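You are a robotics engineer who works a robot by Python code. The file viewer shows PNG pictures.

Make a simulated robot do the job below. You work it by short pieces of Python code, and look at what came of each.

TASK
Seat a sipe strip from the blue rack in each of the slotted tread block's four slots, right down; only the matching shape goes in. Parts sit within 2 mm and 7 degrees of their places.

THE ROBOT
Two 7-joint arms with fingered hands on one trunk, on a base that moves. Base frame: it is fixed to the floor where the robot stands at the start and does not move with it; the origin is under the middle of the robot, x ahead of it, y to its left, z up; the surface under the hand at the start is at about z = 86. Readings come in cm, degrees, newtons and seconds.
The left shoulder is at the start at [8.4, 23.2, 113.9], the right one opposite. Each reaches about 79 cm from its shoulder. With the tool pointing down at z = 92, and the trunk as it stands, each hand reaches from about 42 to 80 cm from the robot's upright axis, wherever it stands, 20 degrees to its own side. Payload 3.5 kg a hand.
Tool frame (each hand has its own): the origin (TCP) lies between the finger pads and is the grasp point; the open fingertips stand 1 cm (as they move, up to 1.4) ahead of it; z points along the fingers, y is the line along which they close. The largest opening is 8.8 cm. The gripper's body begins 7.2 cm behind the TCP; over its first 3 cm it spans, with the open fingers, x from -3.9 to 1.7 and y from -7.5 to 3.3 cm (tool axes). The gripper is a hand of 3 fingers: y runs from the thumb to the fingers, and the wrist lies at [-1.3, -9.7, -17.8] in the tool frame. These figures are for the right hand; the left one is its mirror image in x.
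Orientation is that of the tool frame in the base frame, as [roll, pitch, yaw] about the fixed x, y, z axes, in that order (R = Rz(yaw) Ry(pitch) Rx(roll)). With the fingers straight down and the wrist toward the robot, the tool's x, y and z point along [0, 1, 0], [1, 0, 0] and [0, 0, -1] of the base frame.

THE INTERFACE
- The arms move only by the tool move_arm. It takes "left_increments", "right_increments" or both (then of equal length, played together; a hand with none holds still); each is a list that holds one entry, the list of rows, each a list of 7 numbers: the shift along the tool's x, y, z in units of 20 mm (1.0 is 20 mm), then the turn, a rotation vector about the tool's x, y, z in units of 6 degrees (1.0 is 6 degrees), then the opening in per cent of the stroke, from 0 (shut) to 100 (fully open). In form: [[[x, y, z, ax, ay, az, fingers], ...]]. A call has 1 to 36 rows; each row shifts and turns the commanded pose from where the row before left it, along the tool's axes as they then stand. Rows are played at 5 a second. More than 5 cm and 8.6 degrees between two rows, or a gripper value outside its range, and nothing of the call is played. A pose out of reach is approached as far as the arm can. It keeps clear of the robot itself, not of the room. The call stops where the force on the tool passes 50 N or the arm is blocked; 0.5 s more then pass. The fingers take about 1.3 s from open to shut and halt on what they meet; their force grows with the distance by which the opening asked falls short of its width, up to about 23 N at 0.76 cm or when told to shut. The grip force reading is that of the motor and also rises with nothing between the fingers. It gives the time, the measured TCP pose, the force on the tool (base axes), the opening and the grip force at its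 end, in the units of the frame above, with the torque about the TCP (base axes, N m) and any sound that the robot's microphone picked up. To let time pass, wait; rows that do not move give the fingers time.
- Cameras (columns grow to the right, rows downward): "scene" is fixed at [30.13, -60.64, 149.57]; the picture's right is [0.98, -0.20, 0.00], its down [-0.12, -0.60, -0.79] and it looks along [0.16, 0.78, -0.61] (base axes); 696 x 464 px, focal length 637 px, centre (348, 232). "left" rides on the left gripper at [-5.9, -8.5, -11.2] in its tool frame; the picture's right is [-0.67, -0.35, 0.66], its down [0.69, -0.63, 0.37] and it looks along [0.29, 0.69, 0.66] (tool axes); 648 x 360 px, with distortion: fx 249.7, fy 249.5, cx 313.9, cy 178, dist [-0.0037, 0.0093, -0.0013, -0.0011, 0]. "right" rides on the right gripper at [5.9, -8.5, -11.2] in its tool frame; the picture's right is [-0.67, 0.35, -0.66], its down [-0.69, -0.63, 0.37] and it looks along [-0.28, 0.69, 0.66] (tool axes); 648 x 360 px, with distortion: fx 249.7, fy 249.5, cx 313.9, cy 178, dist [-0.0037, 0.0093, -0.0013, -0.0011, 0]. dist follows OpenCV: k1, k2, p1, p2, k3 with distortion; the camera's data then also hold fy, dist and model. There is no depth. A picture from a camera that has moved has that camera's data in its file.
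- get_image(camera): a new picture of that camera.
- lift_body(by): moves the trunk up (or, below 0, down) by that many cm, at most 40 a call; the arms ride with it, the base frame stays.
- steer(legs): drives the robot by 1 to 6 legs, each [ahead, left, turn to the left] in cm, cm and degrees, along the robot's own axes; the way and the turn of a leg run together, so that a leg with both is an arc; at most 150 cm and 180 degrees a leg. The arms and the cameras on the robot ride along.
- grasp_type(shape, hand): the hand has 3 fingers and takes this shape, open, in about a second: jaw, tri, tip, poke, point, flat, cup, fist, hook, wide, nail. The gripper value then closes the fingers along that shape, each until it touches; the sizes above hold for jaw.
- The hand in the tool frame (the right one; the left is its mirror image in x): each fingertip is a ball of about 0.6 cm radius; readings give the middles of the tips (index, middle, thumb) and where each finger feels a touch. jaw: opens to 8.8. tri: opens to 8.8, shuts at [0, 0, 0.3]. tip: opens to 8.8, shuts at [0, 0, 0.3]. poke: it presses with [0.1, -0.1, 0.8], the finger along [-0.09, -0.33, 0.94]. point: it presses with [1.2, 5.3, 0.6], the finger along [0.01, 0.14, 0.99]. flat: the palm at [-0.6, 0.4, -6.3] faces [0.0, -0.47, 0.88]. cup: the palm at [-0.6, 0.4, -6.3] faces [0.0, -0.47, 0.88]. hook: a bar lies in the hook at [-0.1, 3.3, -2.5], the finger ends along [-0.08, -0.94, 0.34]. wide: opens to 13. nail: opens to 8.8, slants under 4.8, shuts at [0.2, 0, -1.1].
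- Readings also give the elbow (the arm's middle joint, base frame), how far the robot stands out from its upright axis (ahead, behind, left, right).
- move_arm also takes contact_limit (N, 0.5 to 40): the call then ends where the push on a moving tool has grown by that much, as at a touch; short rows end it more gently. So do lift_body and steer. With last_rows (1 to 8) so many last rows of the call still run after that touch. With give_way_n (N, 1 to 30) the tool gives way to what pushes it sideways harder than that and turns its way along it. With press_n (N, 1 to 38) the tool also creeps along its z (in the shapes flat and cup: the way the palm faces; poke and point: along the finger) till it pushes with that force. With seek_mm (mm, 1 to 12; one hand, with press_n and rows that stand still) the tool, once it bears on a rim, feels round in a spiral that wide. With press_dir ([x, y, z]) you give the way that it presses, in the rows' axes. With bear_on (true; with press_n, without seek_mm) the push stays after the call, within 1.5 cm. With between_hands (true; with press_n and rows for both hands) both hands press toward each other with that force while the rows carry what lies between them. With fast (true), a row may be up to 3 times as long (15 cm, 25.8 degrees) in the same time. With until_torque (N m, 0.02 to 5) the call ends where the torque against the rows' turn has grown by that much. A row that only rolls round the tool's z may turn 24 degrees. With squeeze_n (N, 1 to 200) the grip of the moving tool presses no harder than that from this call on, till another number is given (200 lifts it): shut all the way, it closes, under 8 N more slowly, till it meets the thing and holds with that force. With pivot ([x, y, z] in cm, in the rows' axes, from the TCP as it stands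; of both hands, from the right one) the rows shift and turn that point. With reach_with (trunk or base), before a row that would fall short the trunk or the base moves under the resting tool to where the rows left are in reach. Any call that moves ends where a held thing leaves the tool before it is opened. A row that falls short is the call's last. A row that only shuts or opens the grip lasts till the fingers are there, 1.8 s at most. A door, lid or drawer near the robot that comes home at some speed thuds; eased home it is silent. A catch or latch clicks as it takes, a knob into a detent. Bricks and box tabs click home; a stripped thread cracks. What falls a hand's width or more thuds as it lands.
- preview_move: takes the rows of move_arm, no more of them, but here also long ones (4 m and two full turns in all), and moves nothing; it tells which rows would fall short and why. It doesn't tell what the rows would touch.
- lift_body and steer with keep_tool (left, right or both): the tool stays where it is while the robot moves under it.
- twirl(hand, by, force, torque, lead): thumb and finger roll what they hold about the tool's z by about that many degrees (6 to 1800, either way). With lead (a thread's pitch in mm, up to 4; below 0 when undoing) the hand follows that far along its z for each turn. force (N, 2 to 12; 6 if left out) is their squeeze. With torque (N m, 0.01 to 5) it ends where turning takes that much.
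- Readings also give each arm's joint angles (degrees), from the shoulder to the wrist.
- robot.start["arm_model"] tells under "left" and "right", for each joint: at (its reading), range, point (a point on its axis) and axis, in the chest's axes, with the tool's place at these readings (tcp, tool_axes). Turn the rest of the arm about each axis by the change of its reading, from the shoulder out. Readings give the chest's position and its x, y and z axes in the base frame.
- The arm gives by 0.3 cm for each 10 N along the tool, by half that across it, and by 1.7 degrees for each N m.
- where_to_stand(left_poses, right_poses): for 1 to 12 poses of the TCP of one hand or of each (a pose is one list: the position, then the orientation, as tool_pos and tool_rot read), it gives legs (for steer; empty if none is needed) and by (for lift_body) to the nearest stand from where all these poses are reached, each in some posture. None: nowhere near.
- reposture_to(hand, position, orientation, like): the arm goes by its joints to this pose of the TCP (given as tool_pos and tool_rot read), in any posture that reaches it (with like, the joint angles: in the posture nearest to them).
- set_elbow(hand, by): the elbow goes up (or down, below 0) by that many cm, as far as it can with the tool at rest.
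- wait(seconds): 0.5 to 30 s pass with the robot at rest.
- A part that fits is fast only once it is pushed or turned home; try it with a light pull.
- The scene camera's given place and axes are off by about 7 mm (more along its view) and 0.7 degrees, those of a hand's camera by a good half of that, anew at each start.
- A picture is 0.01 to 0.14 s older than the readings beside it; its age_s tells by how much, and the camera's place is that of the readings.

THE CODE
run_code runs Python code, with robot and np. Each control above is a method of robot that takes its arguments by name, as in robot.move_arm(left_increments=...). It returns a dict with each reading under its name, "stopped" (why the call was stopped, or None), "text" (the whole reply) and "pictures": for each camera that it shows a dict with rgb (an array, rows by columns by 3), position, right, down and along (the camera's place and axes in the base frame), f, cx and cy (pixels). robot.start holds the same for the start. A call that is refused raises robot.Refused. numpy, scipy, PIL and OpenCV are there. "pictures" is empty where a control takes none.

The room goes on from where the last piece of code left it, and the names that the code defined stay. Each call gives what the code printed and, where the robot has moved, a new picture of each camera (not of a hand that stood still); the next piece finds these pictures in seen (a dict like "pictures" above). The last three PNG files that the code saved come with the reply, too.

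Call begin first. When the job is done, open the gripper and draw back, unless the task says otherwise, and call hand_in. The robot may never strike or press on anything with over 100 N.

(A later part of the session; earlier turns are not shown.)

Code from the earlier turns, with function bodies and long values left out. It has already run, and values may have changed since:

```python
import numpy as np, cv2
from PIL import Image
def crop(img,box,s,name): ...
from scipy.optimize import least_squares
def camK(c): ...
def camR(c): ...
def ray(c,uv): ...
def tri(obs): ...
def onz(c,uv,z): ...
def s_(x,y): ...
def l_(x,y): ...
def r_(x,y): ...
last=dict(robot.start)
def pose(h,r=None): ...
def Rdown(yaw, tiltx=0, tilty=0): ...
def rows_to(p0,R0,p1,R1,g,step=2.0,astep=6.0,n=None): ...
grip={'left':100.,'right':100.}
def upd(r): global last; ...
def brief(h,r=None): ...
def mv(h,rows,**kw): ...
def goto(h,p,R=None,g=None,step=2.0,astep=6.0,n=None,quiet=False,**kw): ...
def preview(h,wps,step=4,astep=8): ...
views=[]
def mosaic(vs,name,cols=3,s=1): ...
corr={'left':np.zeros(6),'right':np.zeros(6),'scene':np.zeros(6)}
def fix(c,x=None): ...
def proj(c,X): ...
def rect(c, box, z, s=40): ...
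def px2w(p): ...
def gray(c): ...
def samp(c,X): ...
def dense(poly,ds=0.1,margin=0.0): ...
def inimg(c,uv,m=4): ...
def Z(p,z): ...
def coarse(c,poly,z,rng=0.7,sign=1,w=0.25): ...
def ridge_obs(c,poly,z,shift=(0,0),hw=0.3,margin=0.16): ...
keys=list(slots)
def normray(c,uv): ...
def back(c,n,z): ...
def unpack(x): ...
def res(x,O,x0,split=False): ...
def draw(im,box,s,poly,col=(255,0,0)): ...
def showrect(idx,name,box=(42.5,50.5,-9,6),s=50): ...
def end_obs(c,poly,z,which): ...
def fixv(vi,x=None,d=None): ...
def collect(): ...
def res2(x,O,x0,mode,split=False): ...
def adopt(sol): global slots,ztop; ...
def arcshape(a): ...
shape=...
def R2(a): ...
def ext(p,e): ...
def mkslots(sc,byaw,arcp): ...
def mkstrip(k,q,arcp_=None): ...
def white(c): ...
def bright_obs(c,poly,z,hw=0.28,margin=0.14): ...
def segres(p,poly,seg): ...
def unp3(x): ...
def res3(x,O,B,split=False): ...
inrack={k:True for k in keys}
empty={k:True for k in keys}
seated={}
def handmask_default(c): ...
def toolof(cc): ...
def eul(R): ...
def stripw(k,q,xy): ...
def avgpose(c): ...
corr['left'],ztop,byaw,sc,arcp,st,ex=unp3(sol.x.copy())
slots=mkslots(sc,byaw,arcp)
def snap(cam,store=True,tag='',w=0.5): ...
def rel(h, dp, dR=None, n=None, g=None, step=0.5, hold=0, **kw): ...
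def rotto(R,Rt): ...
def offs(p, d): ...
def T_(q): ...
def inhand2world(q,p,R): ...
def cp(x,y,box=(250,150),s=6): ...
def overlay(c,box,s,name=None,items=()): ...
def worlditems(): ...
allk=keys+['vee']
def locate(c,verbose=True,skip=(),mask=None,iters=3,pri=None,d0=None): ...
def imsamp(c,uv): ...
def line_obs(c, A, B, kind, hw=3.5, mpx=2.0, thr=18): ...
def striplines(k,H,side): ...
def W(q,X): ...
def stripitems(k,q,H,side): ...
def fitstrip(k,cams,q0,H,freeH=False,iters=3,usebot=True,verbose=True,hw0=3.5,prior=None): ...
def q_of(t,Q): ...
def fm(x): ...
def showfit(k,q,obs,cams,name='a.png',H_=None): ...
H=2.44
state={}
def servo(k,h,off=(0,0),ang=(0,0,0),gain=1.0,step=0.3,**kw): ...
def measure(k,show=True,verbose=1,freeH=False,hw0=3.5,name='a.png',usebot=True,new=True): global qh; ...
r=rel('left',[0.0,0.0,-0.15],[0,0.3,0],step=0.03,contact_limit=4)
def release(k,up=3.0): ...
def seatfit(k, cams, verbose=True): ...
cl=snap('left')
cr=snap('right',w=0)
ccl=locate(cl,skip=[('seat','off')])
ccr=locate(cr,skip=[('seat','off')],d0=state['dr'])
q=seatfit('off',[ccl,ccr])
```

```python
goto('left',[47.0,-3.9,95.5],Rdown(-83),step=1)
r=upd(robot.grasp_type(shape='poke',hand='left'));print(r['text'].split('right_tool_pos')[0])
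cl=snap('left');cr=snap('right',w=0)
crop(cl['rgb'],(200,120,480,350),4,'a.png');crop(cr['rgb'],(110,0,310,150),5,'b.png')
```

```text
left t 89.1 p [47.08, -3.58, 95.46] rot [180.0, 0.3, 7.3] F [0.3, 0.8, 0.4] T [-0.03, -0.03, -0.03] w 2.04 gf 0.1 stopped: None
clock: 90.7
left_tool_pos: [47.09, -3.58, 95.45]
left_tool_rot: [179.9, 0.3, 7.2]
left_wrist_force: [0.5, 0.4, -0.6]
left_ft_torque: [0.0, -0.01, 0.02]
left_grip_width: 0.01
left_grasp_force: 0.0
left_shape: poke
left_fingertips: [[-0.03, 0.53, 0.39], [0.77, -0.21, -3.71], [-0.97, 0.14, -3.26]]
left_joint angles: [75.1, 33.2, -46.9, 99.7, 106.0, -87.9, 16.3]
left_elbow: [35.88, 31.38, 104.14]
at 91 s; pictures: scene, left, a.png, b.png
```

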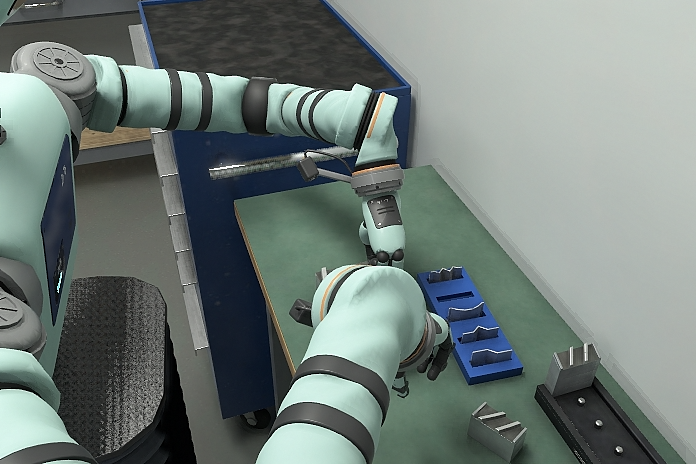

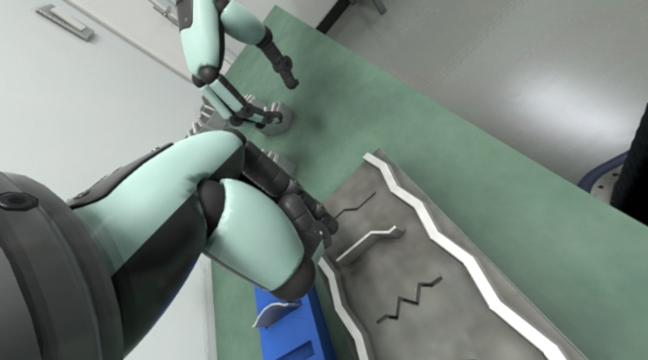

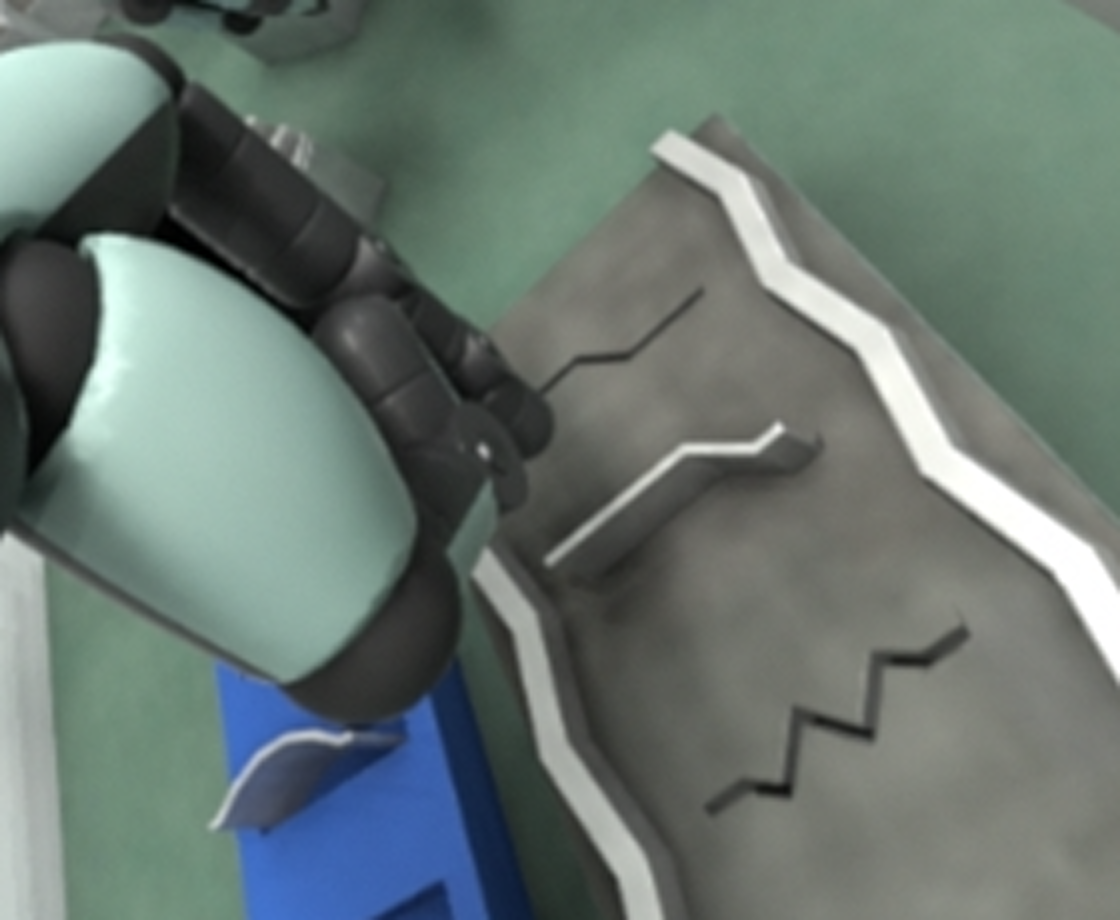

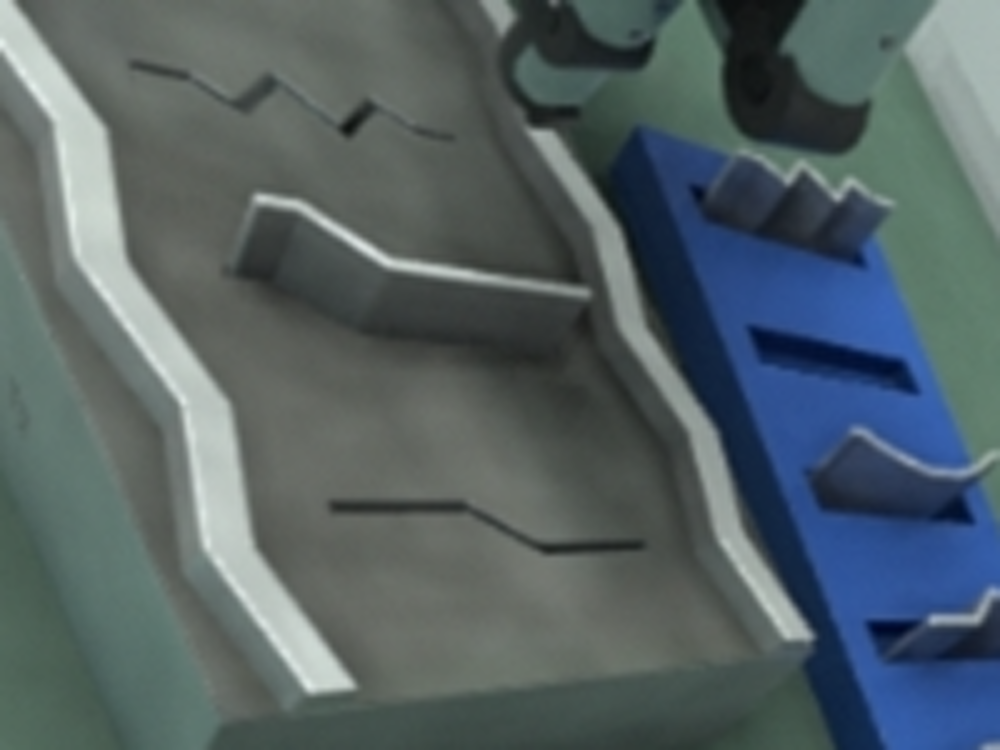

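```python
ccl=locate(cl,skip=[('seat','off')]);ccr=locate(cr,skip=[('seat','off')],d0=state['dr'])
q=seatfit('off',[ccl,ccr]);seated['off']=np.r_[q[:2],q[5],q[2]]
for g in (100,0):
    r=mv('left',[[0,0,0,0,0,0,g]]*4);print(g,r['left_fingertips'],r['left_grip_width'],r['left_grasp_force'])
grip['left']=0
tip=np.array(last['left_fingertips'][0])
def tipover(k,xy,h):
    Rt=Rdown(-90+byaw);pt=np.r_[stripw(k,seated[k],xy),seated[k][3]+0.6+h]
    return pt-Rt@tip,Rt
pt,Rt=tipover('off',(0,-0.4),0.5)
goto('left',pt,Rt,step=0.6,contact_limit=3)
cl=snap('left');cr=snap('right',w=0);ccl=locate(cl);ccr=locate(cr,d0=state['dr']);p,R=toolof(ccl)
print(last['left_fingertips'],((p+R@tip)-np.r_[stripw('off',seated['off'],(0,-.4)),seated['off'][3]]).round(2))
def ballitems(X,r=0.6):
    a=np.linspace(0,2*np.pi,25);return [(X+r*np.c_[0*a,np.cos(a),np.sin(a)],(255,0,0)),(X+r*np.c_[np.cos(a),0*a,np.sin(a)],(255,0,0))]
Image.fromarray(np.hstack([overlay(ccl,(280,170,400,280),6,None,ballitems(p+R@tip)),overlay(ccr,(140,0,260,110),6,None,ballitems(p+R@tip))])).save('a.png')
```

```text
locate left [-0.009  0.005  0.086  0.01   0.008  0.004] [('rack arc', 38, 0.03), ('slot zig', 48, 0.05), ('slot mid', 40, 0.03)]
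locate right [-0.023 -0.004 -0.047 -0.033  0.049 -0.045] [('rack arc', 34, 0.16), ('slot zig', 39, 0.08), ('slot mid', 49, 0.1), ('rack mid', 39, 0.07), ('rack vee', 38, 0.36)]
off top: off [0.007 0.009] proud 1.509 ends [1.499 1.519] ang [-0.12 -0.21 -0.32] n 133 med 0.02
100 [[-0.19, 0.14, 0.25], [0.82, -0.27, -3.97], [-0.51, -0.23, -3.4]] 0.01 0.1
0 [[-0.19, 0.14, 0.25], [0.82, -0.27, -3.97], [-0.51, -0.23, -3.4]] 0.01 0.0
left t 94.6 p [47.02, -3.93, 92.57] rot [179.7, -0.2, 6.7] F [0.3, 0.6, 0.6] T [0.0, -0.01, 0.0] w 0.01 gf 0.1 stopped: None
locate left [-0.106  0.035  0.011  0.053  0.033 -0.095] [('rack arc', 39, 0.04), ('slot zig', 49, 0.1), ('seat off', 20, 0.04), ('slot mid', 32, 0.03)]
locate right [ 0.038 -0.003 -0.033 -0.03  -0.051 -0.062] [('rack arc', 38, 0.17), ('slot zig', 35, 0.08), ('seat off', 36, 0.07), ('slot mid', 49, 0.1), ('rack mid', 38, 0.07), ('rack vee', 38, 0.37)]
[[-0.19, 0.14, 0.25], [0.82, -0.27, -3.97], [-0.51, -0.23, -3.4]] [ 0.01 -0.12  1.09]
at 95 s; pictures: scene, left, a.png
```

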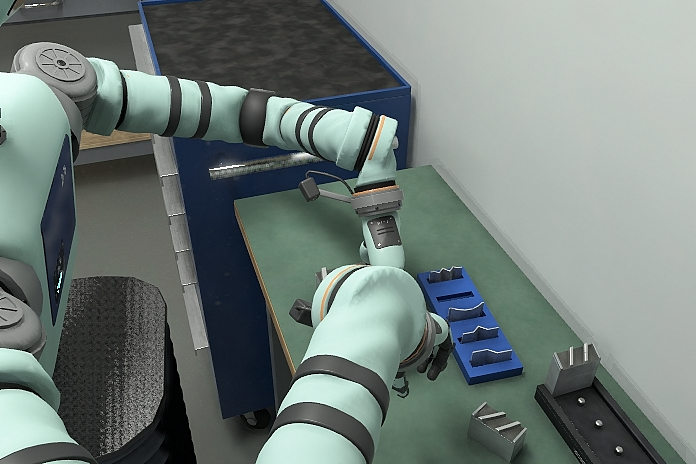

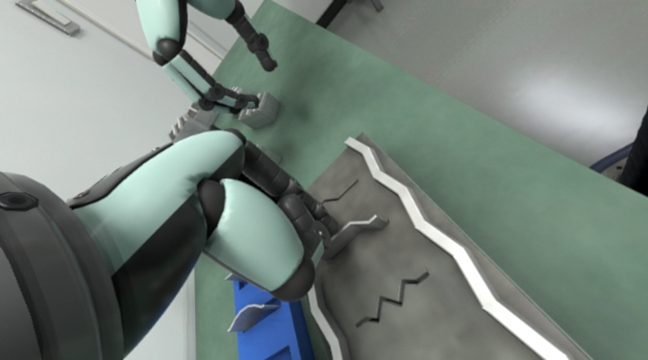

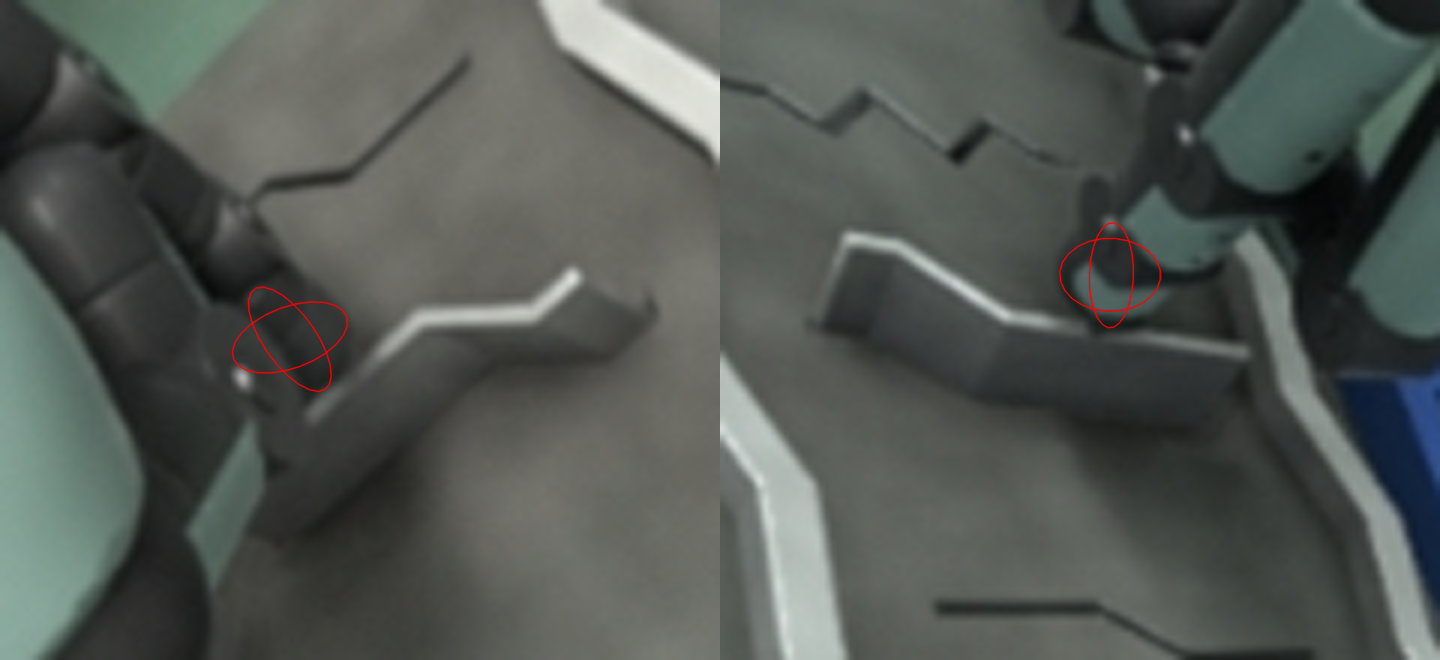

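```python
r=rel('left',[0,0,-0.7],step=0.05,contact_limit=2.5);print(r.get('left_touch'),r['left_fingertips'])
for i in range(6):
    r=rel('left',[0,0,-0.1],n=2,hold=3);print(r.get('left_touch'),r['left_fingertips'][0],r.get('left_mean force'),r.get('sound'))
    if r['left_mean force'][2]>12:break
cl=snap('left');cr=snap('right',w=0);ccl=locate(cl,skip=[('seat','off')]);ccr=locate(cr,d0=state['dr'],skip=[('seat','off')]);p,R=toolof(ccl)
q=seatfit('off',[ccl,ccr]);print(p.round(3))
Image.fromarray(np.hstack([overlay(ccl,(280,170,400,280),6),overlay(ccr,(140,0,260,110),6)])).save('a.png')
```

```text
left t 98.7 p [47.25, -3.88, 92.13] rot [179.8, -0.3, 6.7] F [-0.9, 0.0, 1.1] T [-0.01, 0.02, 0.01] w 0.01 gf 0.1 stopped: stopped in row 15 (left hand): the force on the tool changed by as much as was asked; the commanded pose now lies on the row's line, as far along as the tool got
[[-0.21, 0.04, 0.82], None, None] [[-0.22, 0.03, 0.28], [0.82, -0.27, -3.97], [-0.51, -0.23, -3.4]]
left t 100.2 p [47.12, -3.95, 92.02] rot [179.8, -0.3, 6.8] F [0.6, -0.9, 0.5] T [0.03, 0.04, 0.02] w 0.01 gf 0.0 stopped: None
[[-0.15, -0.06, 0.75], None, None] [-0.08, 0.23, 0.35] [0.16, -0.13, 0.71] None
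left t 101.3 p [47.19, -4.07, 91.98] rot [179.7, -0.3, 6.7] F [0.6, -1.7, 2.5] T [0.01, 0.03, 0.01] w 0.01 gf 0.0 stopped: None
[[-0.22, -0.17, 0.61], None, None] [-0.18, -0.04, 0.13] [0.34, -2.42, 2.73] None
left t 102.5 p [47.18, -4.07, 91.97] rot [179.7, -0.3, 6.7] F [0.4, -2.2, 3.8] T [-0.03, 0.03, 0.01] w 0.01 gf 0.0 stopped: None
[[-0.2, -0.16, 0.59], None, None] [-0.24, -0.08, 0.21] [0.25, -2.09, 3.89] None
left t 103.7 p [47.19, -3.94, 91.94] rot [179.7, -0.3, 6.7] F [-0.3, -0.1, 6.0] T [0.03, 0.04, 0.02] w 0.01 gf 0.1 stopped: None
[[-0.21, -0.05, 0.62], None, None] [-0.18, -0.18, 0.19] [-0.4, -0.71, 6.57] None
left t 104.8 p [47.19, -3.93, 91.93] rot [179.7, -0.3, 6.7] F [0.1, 0.4, 8.4] T [0.03, 0.03, -0.05] w 0.01 gf 0.1 stopped: None
[[-0.18, -0.09, 0.6], None, None] [-0.18, -0.18, 0.19] [0.18, -0.58, 8.32] None
left t 106.3 p [47.22, -3.8, 91.89] rot [179.7, -0.4, 6.8] F [-0.4, 1.6, 9.4] T [-0.04, 0.06, 0.02] w 0.01 gf 0.1 stopped: None
[[-0.19, -0.06, 0.57], None, None] [-0.21, 0.07, 0.29] [-0.26, 0.67, 11.32] None
locate left [ 0.019  0.066  0.011  0.158  0.044 -0.023] [('rack arc', 40, 0.04), ('slot zig', 48, 0.12), ('slot mid', 31, 0.04)]
locate right [-0.036 -0.059 -0.113  0.022  0.121 -0.114] [('rack arc', 40, 0.14), ('slot zig', 32, 0.1), ('rack zig', 11, 0.31), ('slot mid', 49, 0.04), ('rack mid', 37, 0.08), ('rack vee', 47, 0.31)]
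off top: off [-0.009 -0.083] proud 1.504 ends [1.525 1.482] ang [2.53 0.25 0.25] n 74 med 0.04
[47.164 -3.814 91.911]
at 107 s; pictures: scene, left, a.png
```

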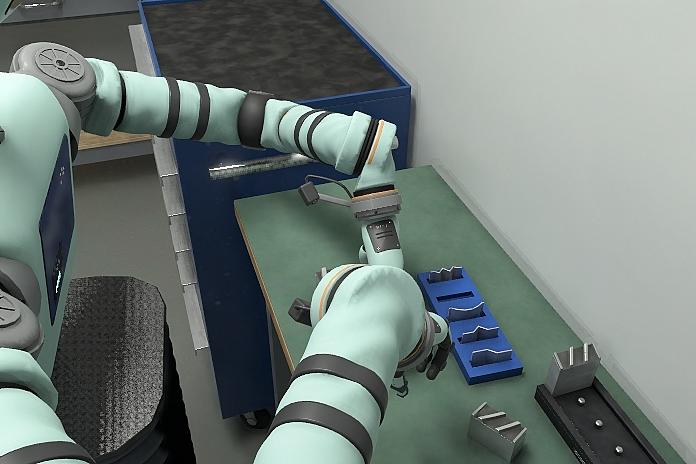

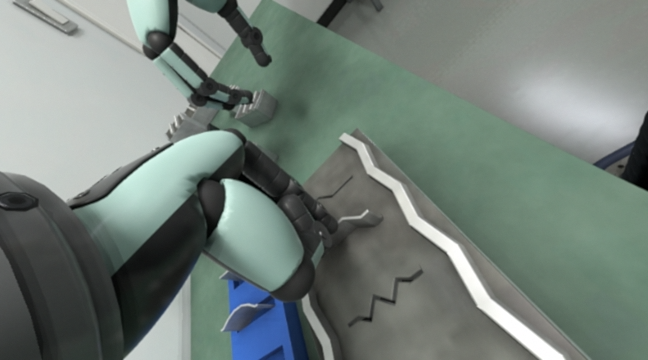

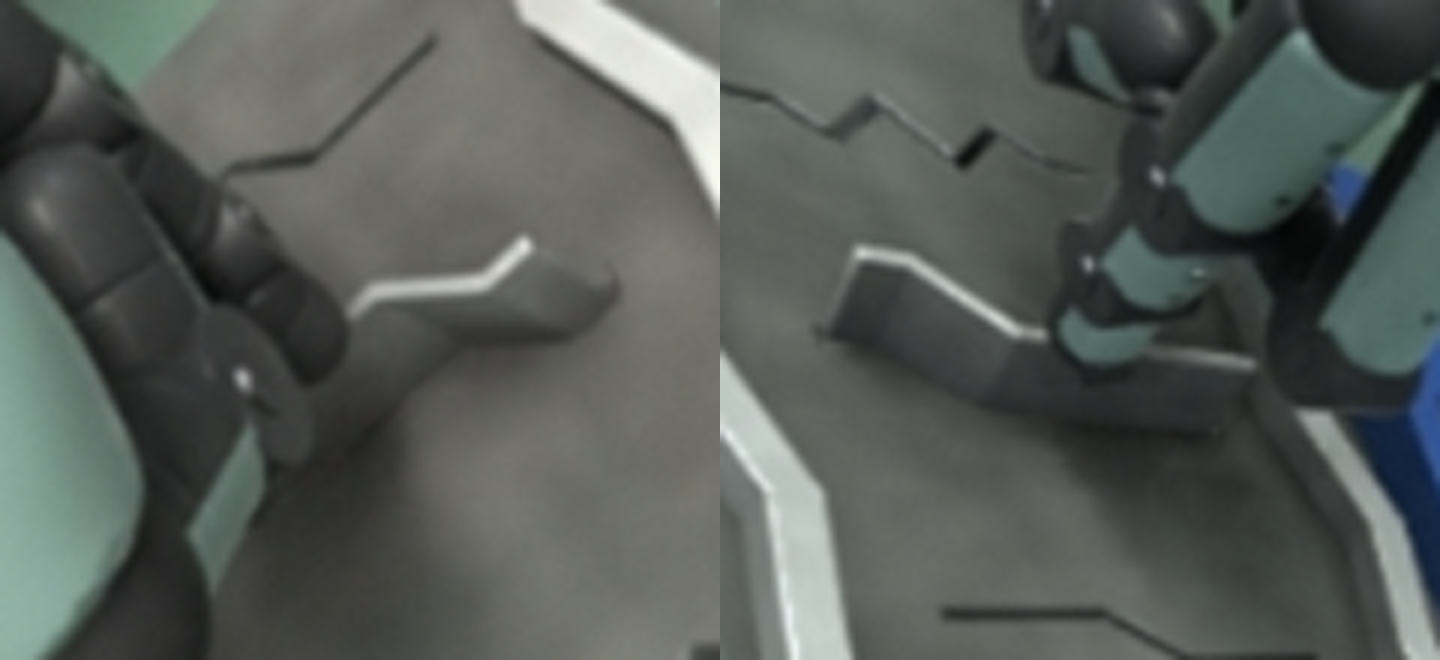

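```python
for i in range(5):
    r=rel('left',[0,0,-0.1],n=2,hold=3);print(r.get('left_touch'),r.get('left_mean force'),[l for l in r['text'].split('\n') if 'sound' in l or 'click' in l])
    if r['left_mean force'][2]>18:break
rel('left',[0,0,4],step=0.5)
cl=snap('left');cr=snap('right',w=0);ccl=locate(cl,skip=[('seat','off')]);ccr=locate(cr,d0=state['dr'],skip=[('seat','off')]);state['dr']=ccr['d']
q=seatfit('off',[ccl,ccr]);seated['off']=np.r_[q[:2],q[5],q[2]]
```

```text
left t 108.3 p [47.24, -3.97, 91.25] rot [179.9, -0.3, 6.7] F [0.7, -2.3, -0.3] T [-0.01, -0.01, 0.01] w 0.01 gf 0.1 stopped: None
[[-0.09, -0.1, 0.36], None, None] [-0.01, -1.09, 0.13] []
left t 109.6 p [47.19, -4.0, 91.24] rot [179.8, -0.3, 6.8] F [1.3, -3.7, 0.4] T [0.02, 0.0, 0.01] w 0.01 gf 0.1 stopped: None
[[-0.19, -0.16, 0.34], None, None] [1.48, -4.63, 0.13] []
left t 111.1 p [47.31, -4.13, 91.19] rot [179.8, -0.2, 6.8] F [1.5, -6.3, 0.9] T [-0.01, -0.02, 0.0] w 0.01 gf 0.1 stopped: None
[[-0.13, -0.34, 0.24], None, None] [1.81, -5.32, 1.57] []
left t 112.2 p [47.29, -4.12, 91.16] rot [179.8, -0.2, 6.8] F [2.1, -6.2, 2.7] T [-0.03, -0.02, 0.0] w 0.01 gf 0.0 stopped: None
[[-0.21, -0.31, 0.36], None, None] [2.09, -6.65, 2.25] []
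left t 113.3 p [47.19, -4.09, 90.98] rot [179.6, -0.1, 6.8] F [2.3, -7.6, 3.7] T [-0.03, 0.01, 0.03] w 0.01 gf 0.1 stopped: None
[[-0.42, -0.21, 0.25], None, None] [2.78, -7.12, 2.58] []
left t 115.2 p [47.22, -3.79, 94.89] rot [179.7, -0.2, 6.7] F [0.0, 0.9, -0.4] T [-0.01, -0.02, 0.0] w 0.01 gf 0.2 stopped: None
locate left [-0.171 -0.239  0.082 -0.452  0.377 -0.138] [('rack arc', 37, 0.04), ('slot zig', 48, 0.06), ('slot mid', 38, 0.07)]
locate right [-0.118  0.104  0.184  0.349  0.38   0.193] [('rack arc', 35, 0.13), ('slot zig', 38, 0.17), ('rack zig', 9, 0.39), ('slot mid', 49, 0.1), ('rack mid', 37, 0.08), ('rack vee', 38, 0.35)]
off top: off [-0.006 -0.047] proud 1.508 ends [1.489 1.528] ang [-0.43 -0.4   0.23] n 136 med 0.04
at 116 s; pictures: scene, left
```

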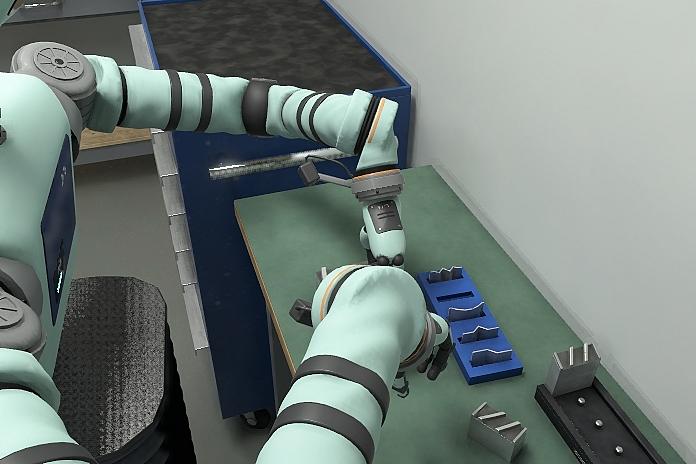

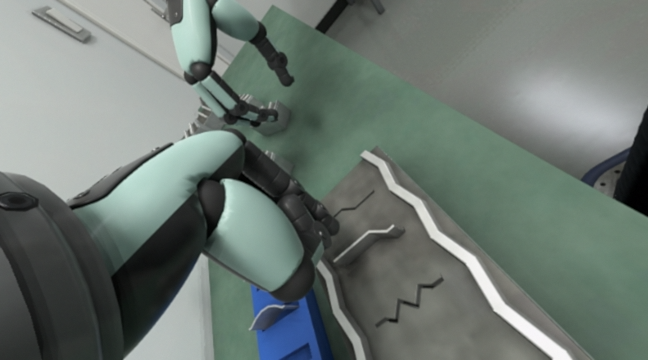

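```python
ref=[v for v in views if v['cam']=='right']
a=ref[-4]['rgb'];b=ref[-1]['rgb']
sa=[v for v in views if v['cam']=='scene']
s2=snap('scene',w=0)
crop(np.dstack([gray(ref[-4]),gray(ref[-1]),gray(ref[-1])]).astype(np.uint8),(60,0,360,190),4,'a.png')
goto('left',[52,2,98],Rdown(-65),step=1.5)
upd(robot.grasp_type(shape='jaw',hand='left'));grip['left']=100
v1=snap('left');r1=snap('right',w=0)
goto('left',[56,0,98],Rdown(-85,12,0),step=1.5)
v2=snap('left');r2=snap('right',w=0)
def blockfit(cs,iters=3):
    global slots,sc,byaw,seated
    ds=[np.zeros(6) if c['cam']=='left' else state['dr']*0 for c in cs]
    for it in range(iters):
        obs=[]
        for i,c in enumerate(cs):
            gray(c);white(c);cc=fix(c,corr[c['cam']]+ds[i])
            for k in allk:
                L_=[]
                if empty[k]:L_.append((slots[k],ztop,ridge_obs(cc,slots[k],ztop,margin=.14,hw=.4 if it==0 else .3),1))
                if inrack[k]:p=mkstrip(k,st[k]);L_.append((p,st[k][3],bright_obs(cc,p,st[k][3],hw=.42),0))
                for p,z,ob,blk in L_:
                    if len(ob)>=15:obs.append((i,p,z,np.array([o[0] for o in ob]),normray(cc,[o[1] for o in ob]),blk))
        cen=np.mean([sc[k] for k in keys],0)
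        def mvb(p,x):return (p-cen)@R2(x[2]).T+cen+x[:2]
        def f(x):
            cc=[fix(c,corr[c['cam']]+x[3+6*i:9+6*i]) for i,c in enumerate(cs)];rr=[]
            for i,p,z,seg,n,blk in obs:
                q,t=back(cc[i],n,z);rr.append(segres(q,mvb(p,x) if blk else p,seg)*250/t)
            pr=np.concatenate([np.array([.04,.04,.04,.07,.07,.07])*(1 if c['cam']=='left' else 2) for c in cs])
            return np.concatenate(rr+[x[3:]/pr*.15])
        so=least_squares(f,np.r_[0,0,0,np.concatenate(ds)],loss='cauchy',f_scale=.6 if it==0 else .15);x=so.x
        ds=list(x[3:].reshape(-1,6));sc={k:mvb(sc[k],x) for k in keys};byaw+=x[2];slots=mkslots(sc,byaw,arcp)
        print('block moved',x[:3].round(3),'med',np.median(abs(so.fun)).round(3))
    print(np.array(ds).round(2));return [fix(c,corr[c['cam']]+d) for c,d in zip(cs,ds)],ds
cs,ds=blockfit([v1,v2,r1,r2]);state['dr']=ds[-1]
seated['off'][:3]=[*sc['off'],byaw]
q=seatfit('off',cs);seated['off']=np.r_[q[:2],q[5],q[2]];print(sc,byaw)
```

```text
left t 117.3 p [51.89, 1.84, 98.13] rot [-179.7, 0.1, 25.4] F [-0.6, -0.1, 0.1] T [0.0, -0.03, 0.01] w 0.01 gf 0.1 stopped: None
left t 120.0 p [55.98, 0.21, 98.03] rot [-168.2, -1.1, 4.7] F [0.4, 1.0, 0.5] T [-0.01, -0.01, 0.02] w 8.72 gf 0.0 stopped: None
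block moved [-0.002  0.07   0.091] med 0.066
block moved [ 0.006  0.003 -0.022] med 0.065
block moved [-0.    -0.001  0.002] med 0.066
[[ 0.03  0.09  0.03 -0.02 -0.05 -0.02]
 [-0.05  0.02  0.03  0.05  0.03 -0.01]
 [ 0.06  0.01  0.14  0.17  0.04  0.21]
 [ 0.05  0.04  0.14  0.21  0.03  0.24]]
off top: off [-0.01  -0.023] proud 1.506 ends [1.502 1.51 ] ang [ 0.02 -0.09 -0.07] n 271 med 0.03
{'arc': array([45.98521835,  4.46950639]), 'zig': array([46.48587922,  0.50407919]), 'off': array([46.98992664, -3.46110303]), 'mid': array([47.48359995, -7.4208597 ])} 7.190481958373249
at 121 s; pictures: scene, left, a.png
```

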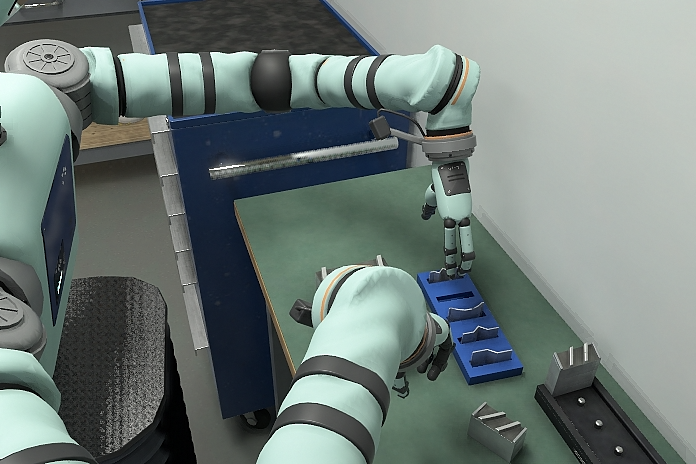

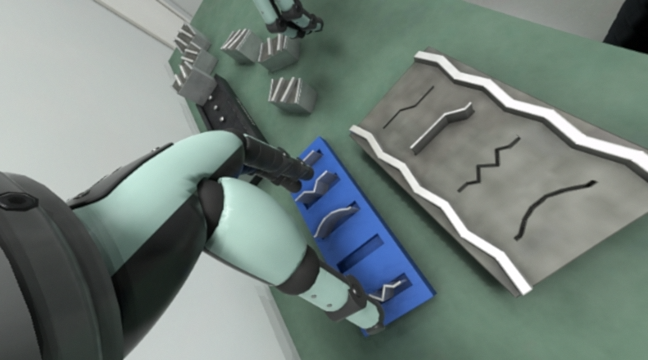

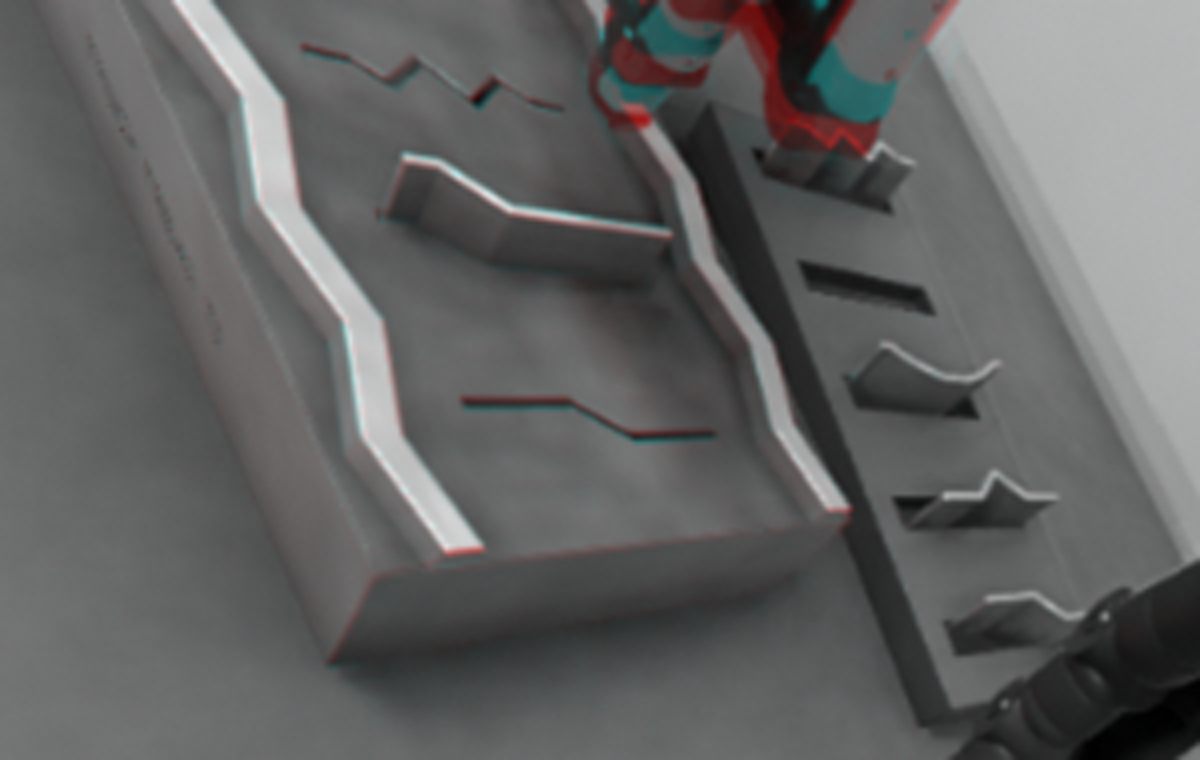

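```python
H=2.48
tgt=np.r_[stripw('mid',st['mid'],(1.3,-0.42)),st['mid'][3]-0.2];print(tgt)
r=preview('left',[(tgt+[0,0,5],Rdown(-88)),(tgt,Rdown(-88)),(tgt+[1.5,-1.5,0],Rdown(-88))],step=2)
print(robot.where_to_stand(left_poses=[[*(tgt+[2,-2,0]),180,0,2],[46,4.5,91,180,0,7]]))
```

```text
[ 61.05321322 -12.31260035  89.05414893]
12 left hand would fall short: row 7, 10, 11, 12 (row 7: the arm is stretched; short by 0.5 cm and 0.0 degrees; the last pose is in reach with the trunk moved by -10.0 cm; with reach_with the robot looks for a place from which the rows are in reach)
left fingertips at the last pose, as now bent (base frame): [[62.2, -18.7, 88.9], [63.6, -18.7, 88.8], [62.4, -8.8, 89.0]]
{'stopped': None, 'text': 'legs: [[15.0, -7.5, 0.0]]\nby: 0.0', 'legs': [[15.0, -7.5, 0.0]], 'by': 0.0, 'pictures': {}}
at 121 s; pictures: scene
```

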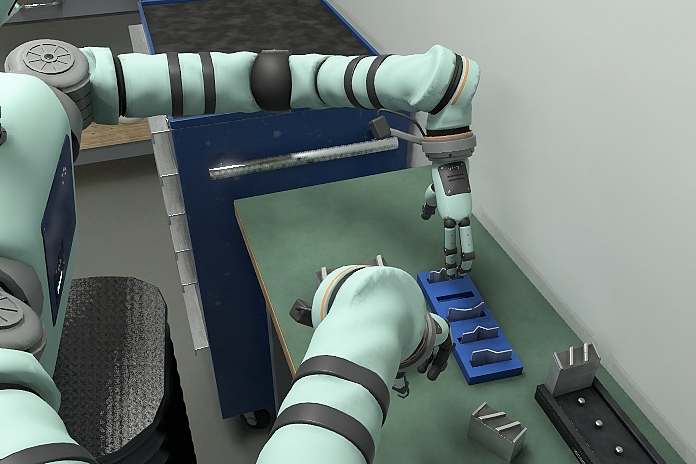

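```python
goto('left',[54,2,100],Rdown(-88),g=24,step=1.5)
goto('right',[47,-17,100],step=1.5)
r=upd(robot.steer(legs=[[0,-7,0]]));print(r['text'])
r=preview('left',[(tgt+[0,0,5],Rdown(-88)),(tgt,Rdown(-88)),(tgt+[1.5,-1.5,0],Rdown(-88)),([46,4.5,91],Rdown(-83))],step=3)
```

```text
left t 121.6 p [53.94, 2.21, 100.18] rot [-179.7, -0.4, 1.7] F [-1.1, -1.1, 0.4] T [-0.01, 0.0, -0.01] w 3.21 gf 0.0 stopped: None
right t 122.9 p [46.79, -17.2, 99.95] rot [179.8, 0.0, 125.0] F [-0.1, 0.2, -0.2] T [0.02, 0.0, 0.03] w 2.77 gf 0.0 stopped: None
clock: 124.5
left_tool_pos: [54.02, -4.97, 100.0]
left_tool_rot: [-179.8, -0.1, 1.9]
left_wrist_force: [0.4, 0.7, 0.6]
left_ft_torque: [-0.03, 0.02, 0.02]
left_grip_width: 2.27
left_grasp_force: 0.0
left_shape: jaw
left_fingertips: [[-0.55, 1.63, 0.33], [0.98, 1.63, 0.24], [0.05, -1.67, 0.1]]
left_joint angles: [80.9, 36.7, -42.2, 82.6, 122.7, -97.0, -1.5]
left_elbow: [36.76, 25.22, 108.02]
right_tool_pos: [46.94, -24.01, 99.97]
right_tool_rot: [179.7, -0.3, 125.0]
right_wrist_force: [-0.8, 0.4, 0.1]
right_ft_torque: [-0.03, -0.01, -0.02]
right_grip_width: 2.77
right_grasp_force: 0.0
right_shape: jaw
right_fingertips: [[0.57, 1.87, 0.22], [-0.92, 1.89, 0.34], [-0.02, -1.98, 0.21]]
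right_joint angles: [76.2, 79.2, -52.4, 127.1, -122.8, 73.9, -165.0]
right_elbow: [25.23, -55.55, 115.4]
trunk travel left (down, up): [-20.0, 25.5]
robot x, y, heading: [0.2, -7.04, -0.1]
stands out: [60.3, 23.0, 39.6, 54.9]
chest position: [2.65, -7.07, 112.15]
chest axes: [[0.9846, 0.0003, -0.1748], [0.0, 1.0, 0.0014], [0.1748, -0.0014, 0.9846]]
16 every row is in reach
left fingertips at the last pose, as now bent (base frame): [[45.7, 3.0, 90.8], [47.1, 3.1, 90.8], [45.8, 6.3, 90.9]]
at 125 s; pictures: scene, right, left
```

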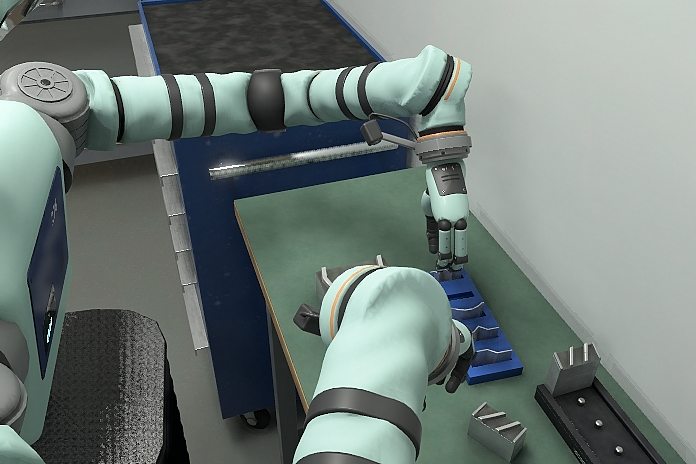

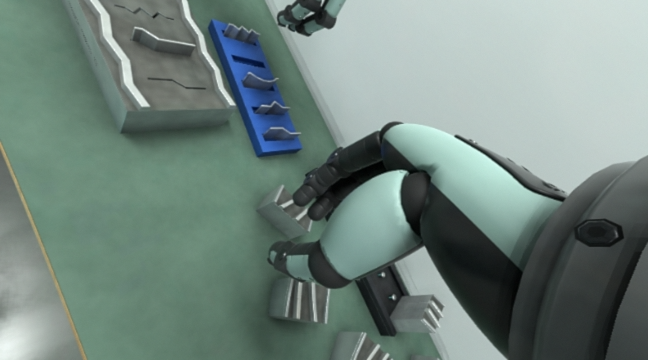

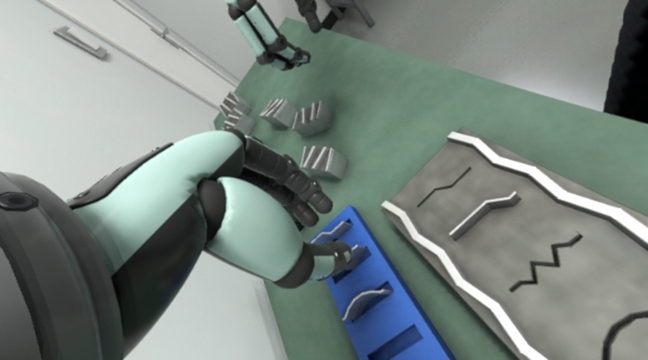

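```python
c=snap('left');cc=locate(c)
print('grey part',[tri([(fixv(7),np.array(a)),(fixv(8),np.array(b))])[0].round(1) for a,b in [((298,97),(254,109)),((330,64),(281,85)),((357,96),(308,103))]])
goto('left',tgt+[0,0,6],Rdown(-88),step=1.5)
goto('left',tgt+[0,0,2],Rdown(-88),step=0.8,contact_limit=3)
c=snap('left');cc=locate(c);p,R=toolof(cc);print(p.round(3),eul(R),c['tips'])
```

```text
locate left [-0.025  0.035 -0.06   0.042  0.046 -0.03 ] [('slot arc', 21, 0.05), ('rack arc', 40, 0.08), ('slot zig', 45, 0.07), ('seat off', 47, 0.05), ('slot mid', 49, 0.03), ('rack mid', 44, 0.05)]
grey part [array([ 69.4, -16.1,  93.8]), array([ 64.7, -18.5,  93.5]), array([ 64.8, -18.9,  87.7])]
left t 127.1 p [61.06, -12.24, 95.08] rot [-179.8, 0.0, 1.8] F [-0.5, 0.4, 0.0] T [0.01, -0.01, -0.02] w 2.27 gf 0.0 stopped: None
left t 129.1 p [61.05, -12.14, 91.1] rot [179.7, 0.2, 1.8] F [0.3, -0.6, 0.0] T [0.01, 0.04, 0.03] w 2.27 gf 0.0 stopped: None
locate left [-0.037 -0.033 -0.011  0.014 -0.021 -0.01 ] [('rack mid', 43, 0.02), ('rack vee', 48, 0.04)]
[ 61.089 -12.205  91.09 ] [179.71   0.15   1.84] [[-0.55  1.63  0.33]
 [ 0.98  1.63  0.24]
 [ 0.05 -1.67  0.1 ]]
at 130 s; pictures: scene, left
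```

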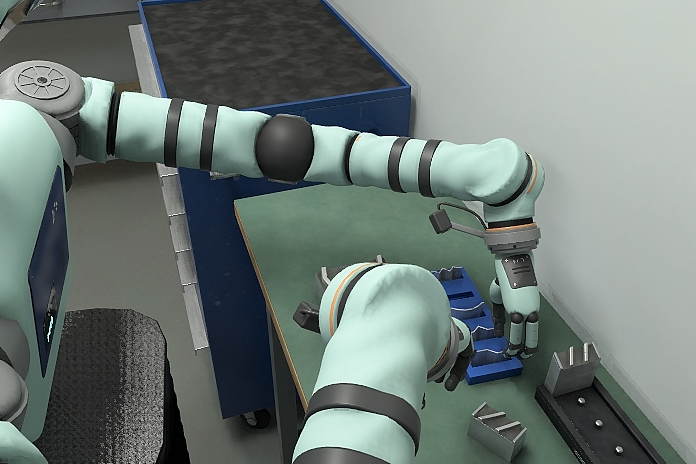

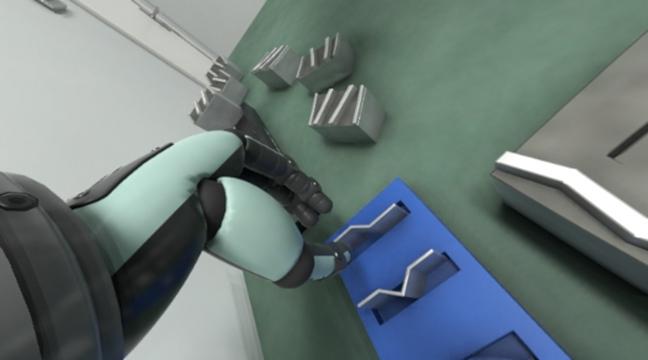

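```python
tgt=np.r_[stripw('mid',st['mid'],(1.2,-0.40)),st['mid'][3]-0.2]
r=rel('left',tgt-p,rotto(R,Rdown(-88.05)),step=0.4,contact_limit=3)
c=snap('left');cc=locate(c);p,R=toolof(cc);print((p-tgt).round(3),eul(R))
e=tgt-p
if np.abs(e).max()>0.06:
    rel('left',e,n=2);c=snap('left');cc=locate(c);p,R=toolof(cc);print((p-tgt).round(3),eul(R))
crop(c['rgb'],(250,150,450,330),5,'a.png')
def close(sq=7):
    r=mv('left',[[0,0,0,0,0,0,10]]*2,squeeze_n=sq)
    r=mv('left',[[0,0,0,0,0,0,0]]*5,squeeze_n=sq);grip['left']=0
    brief('left');print(r['left_fingertips'],r.get('left_touch'))
close()
c=snap('left');crop(c['rgb'],(250,150,450,330),5,'b.png')
```

```text
left t 131.7 p [60.91, -12.34, 89.11] rot [179.9, -0.3, 2.2] F [0.3, -0.3, 0.0] T [0.01, 0.0, 0.01] w 2.27 gf 0.1 stopped: None
locate left [-0.024  0.024 -0.066 -0.005  0.058 -0.003] [('rack mid', 47, 0.03), ('rack vee', 48, 0.04)]
[-0.031  0.002  0.012] [179.94  -0.26   2.18]
left t 135.4 p [60.91, -12.34, 89.09] rot [179.9, -0.3, 2.2] F [-0.2, 0.6, -0.5] T [-0.01, 0.03, 0.0] w 0.02 gf 7.3 stopped: None
[[-0.55, 0.5, 0.41], [0.88, 0.51, 0.34], [0.01, -0.36, 0.17]] [[-0.47, 0.17, 0.28], [0.86, 0.07, 0.31], [0.0, -0.01, 0.35]]
at 136 s; pictures: scene, left, a.png, b.png
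```

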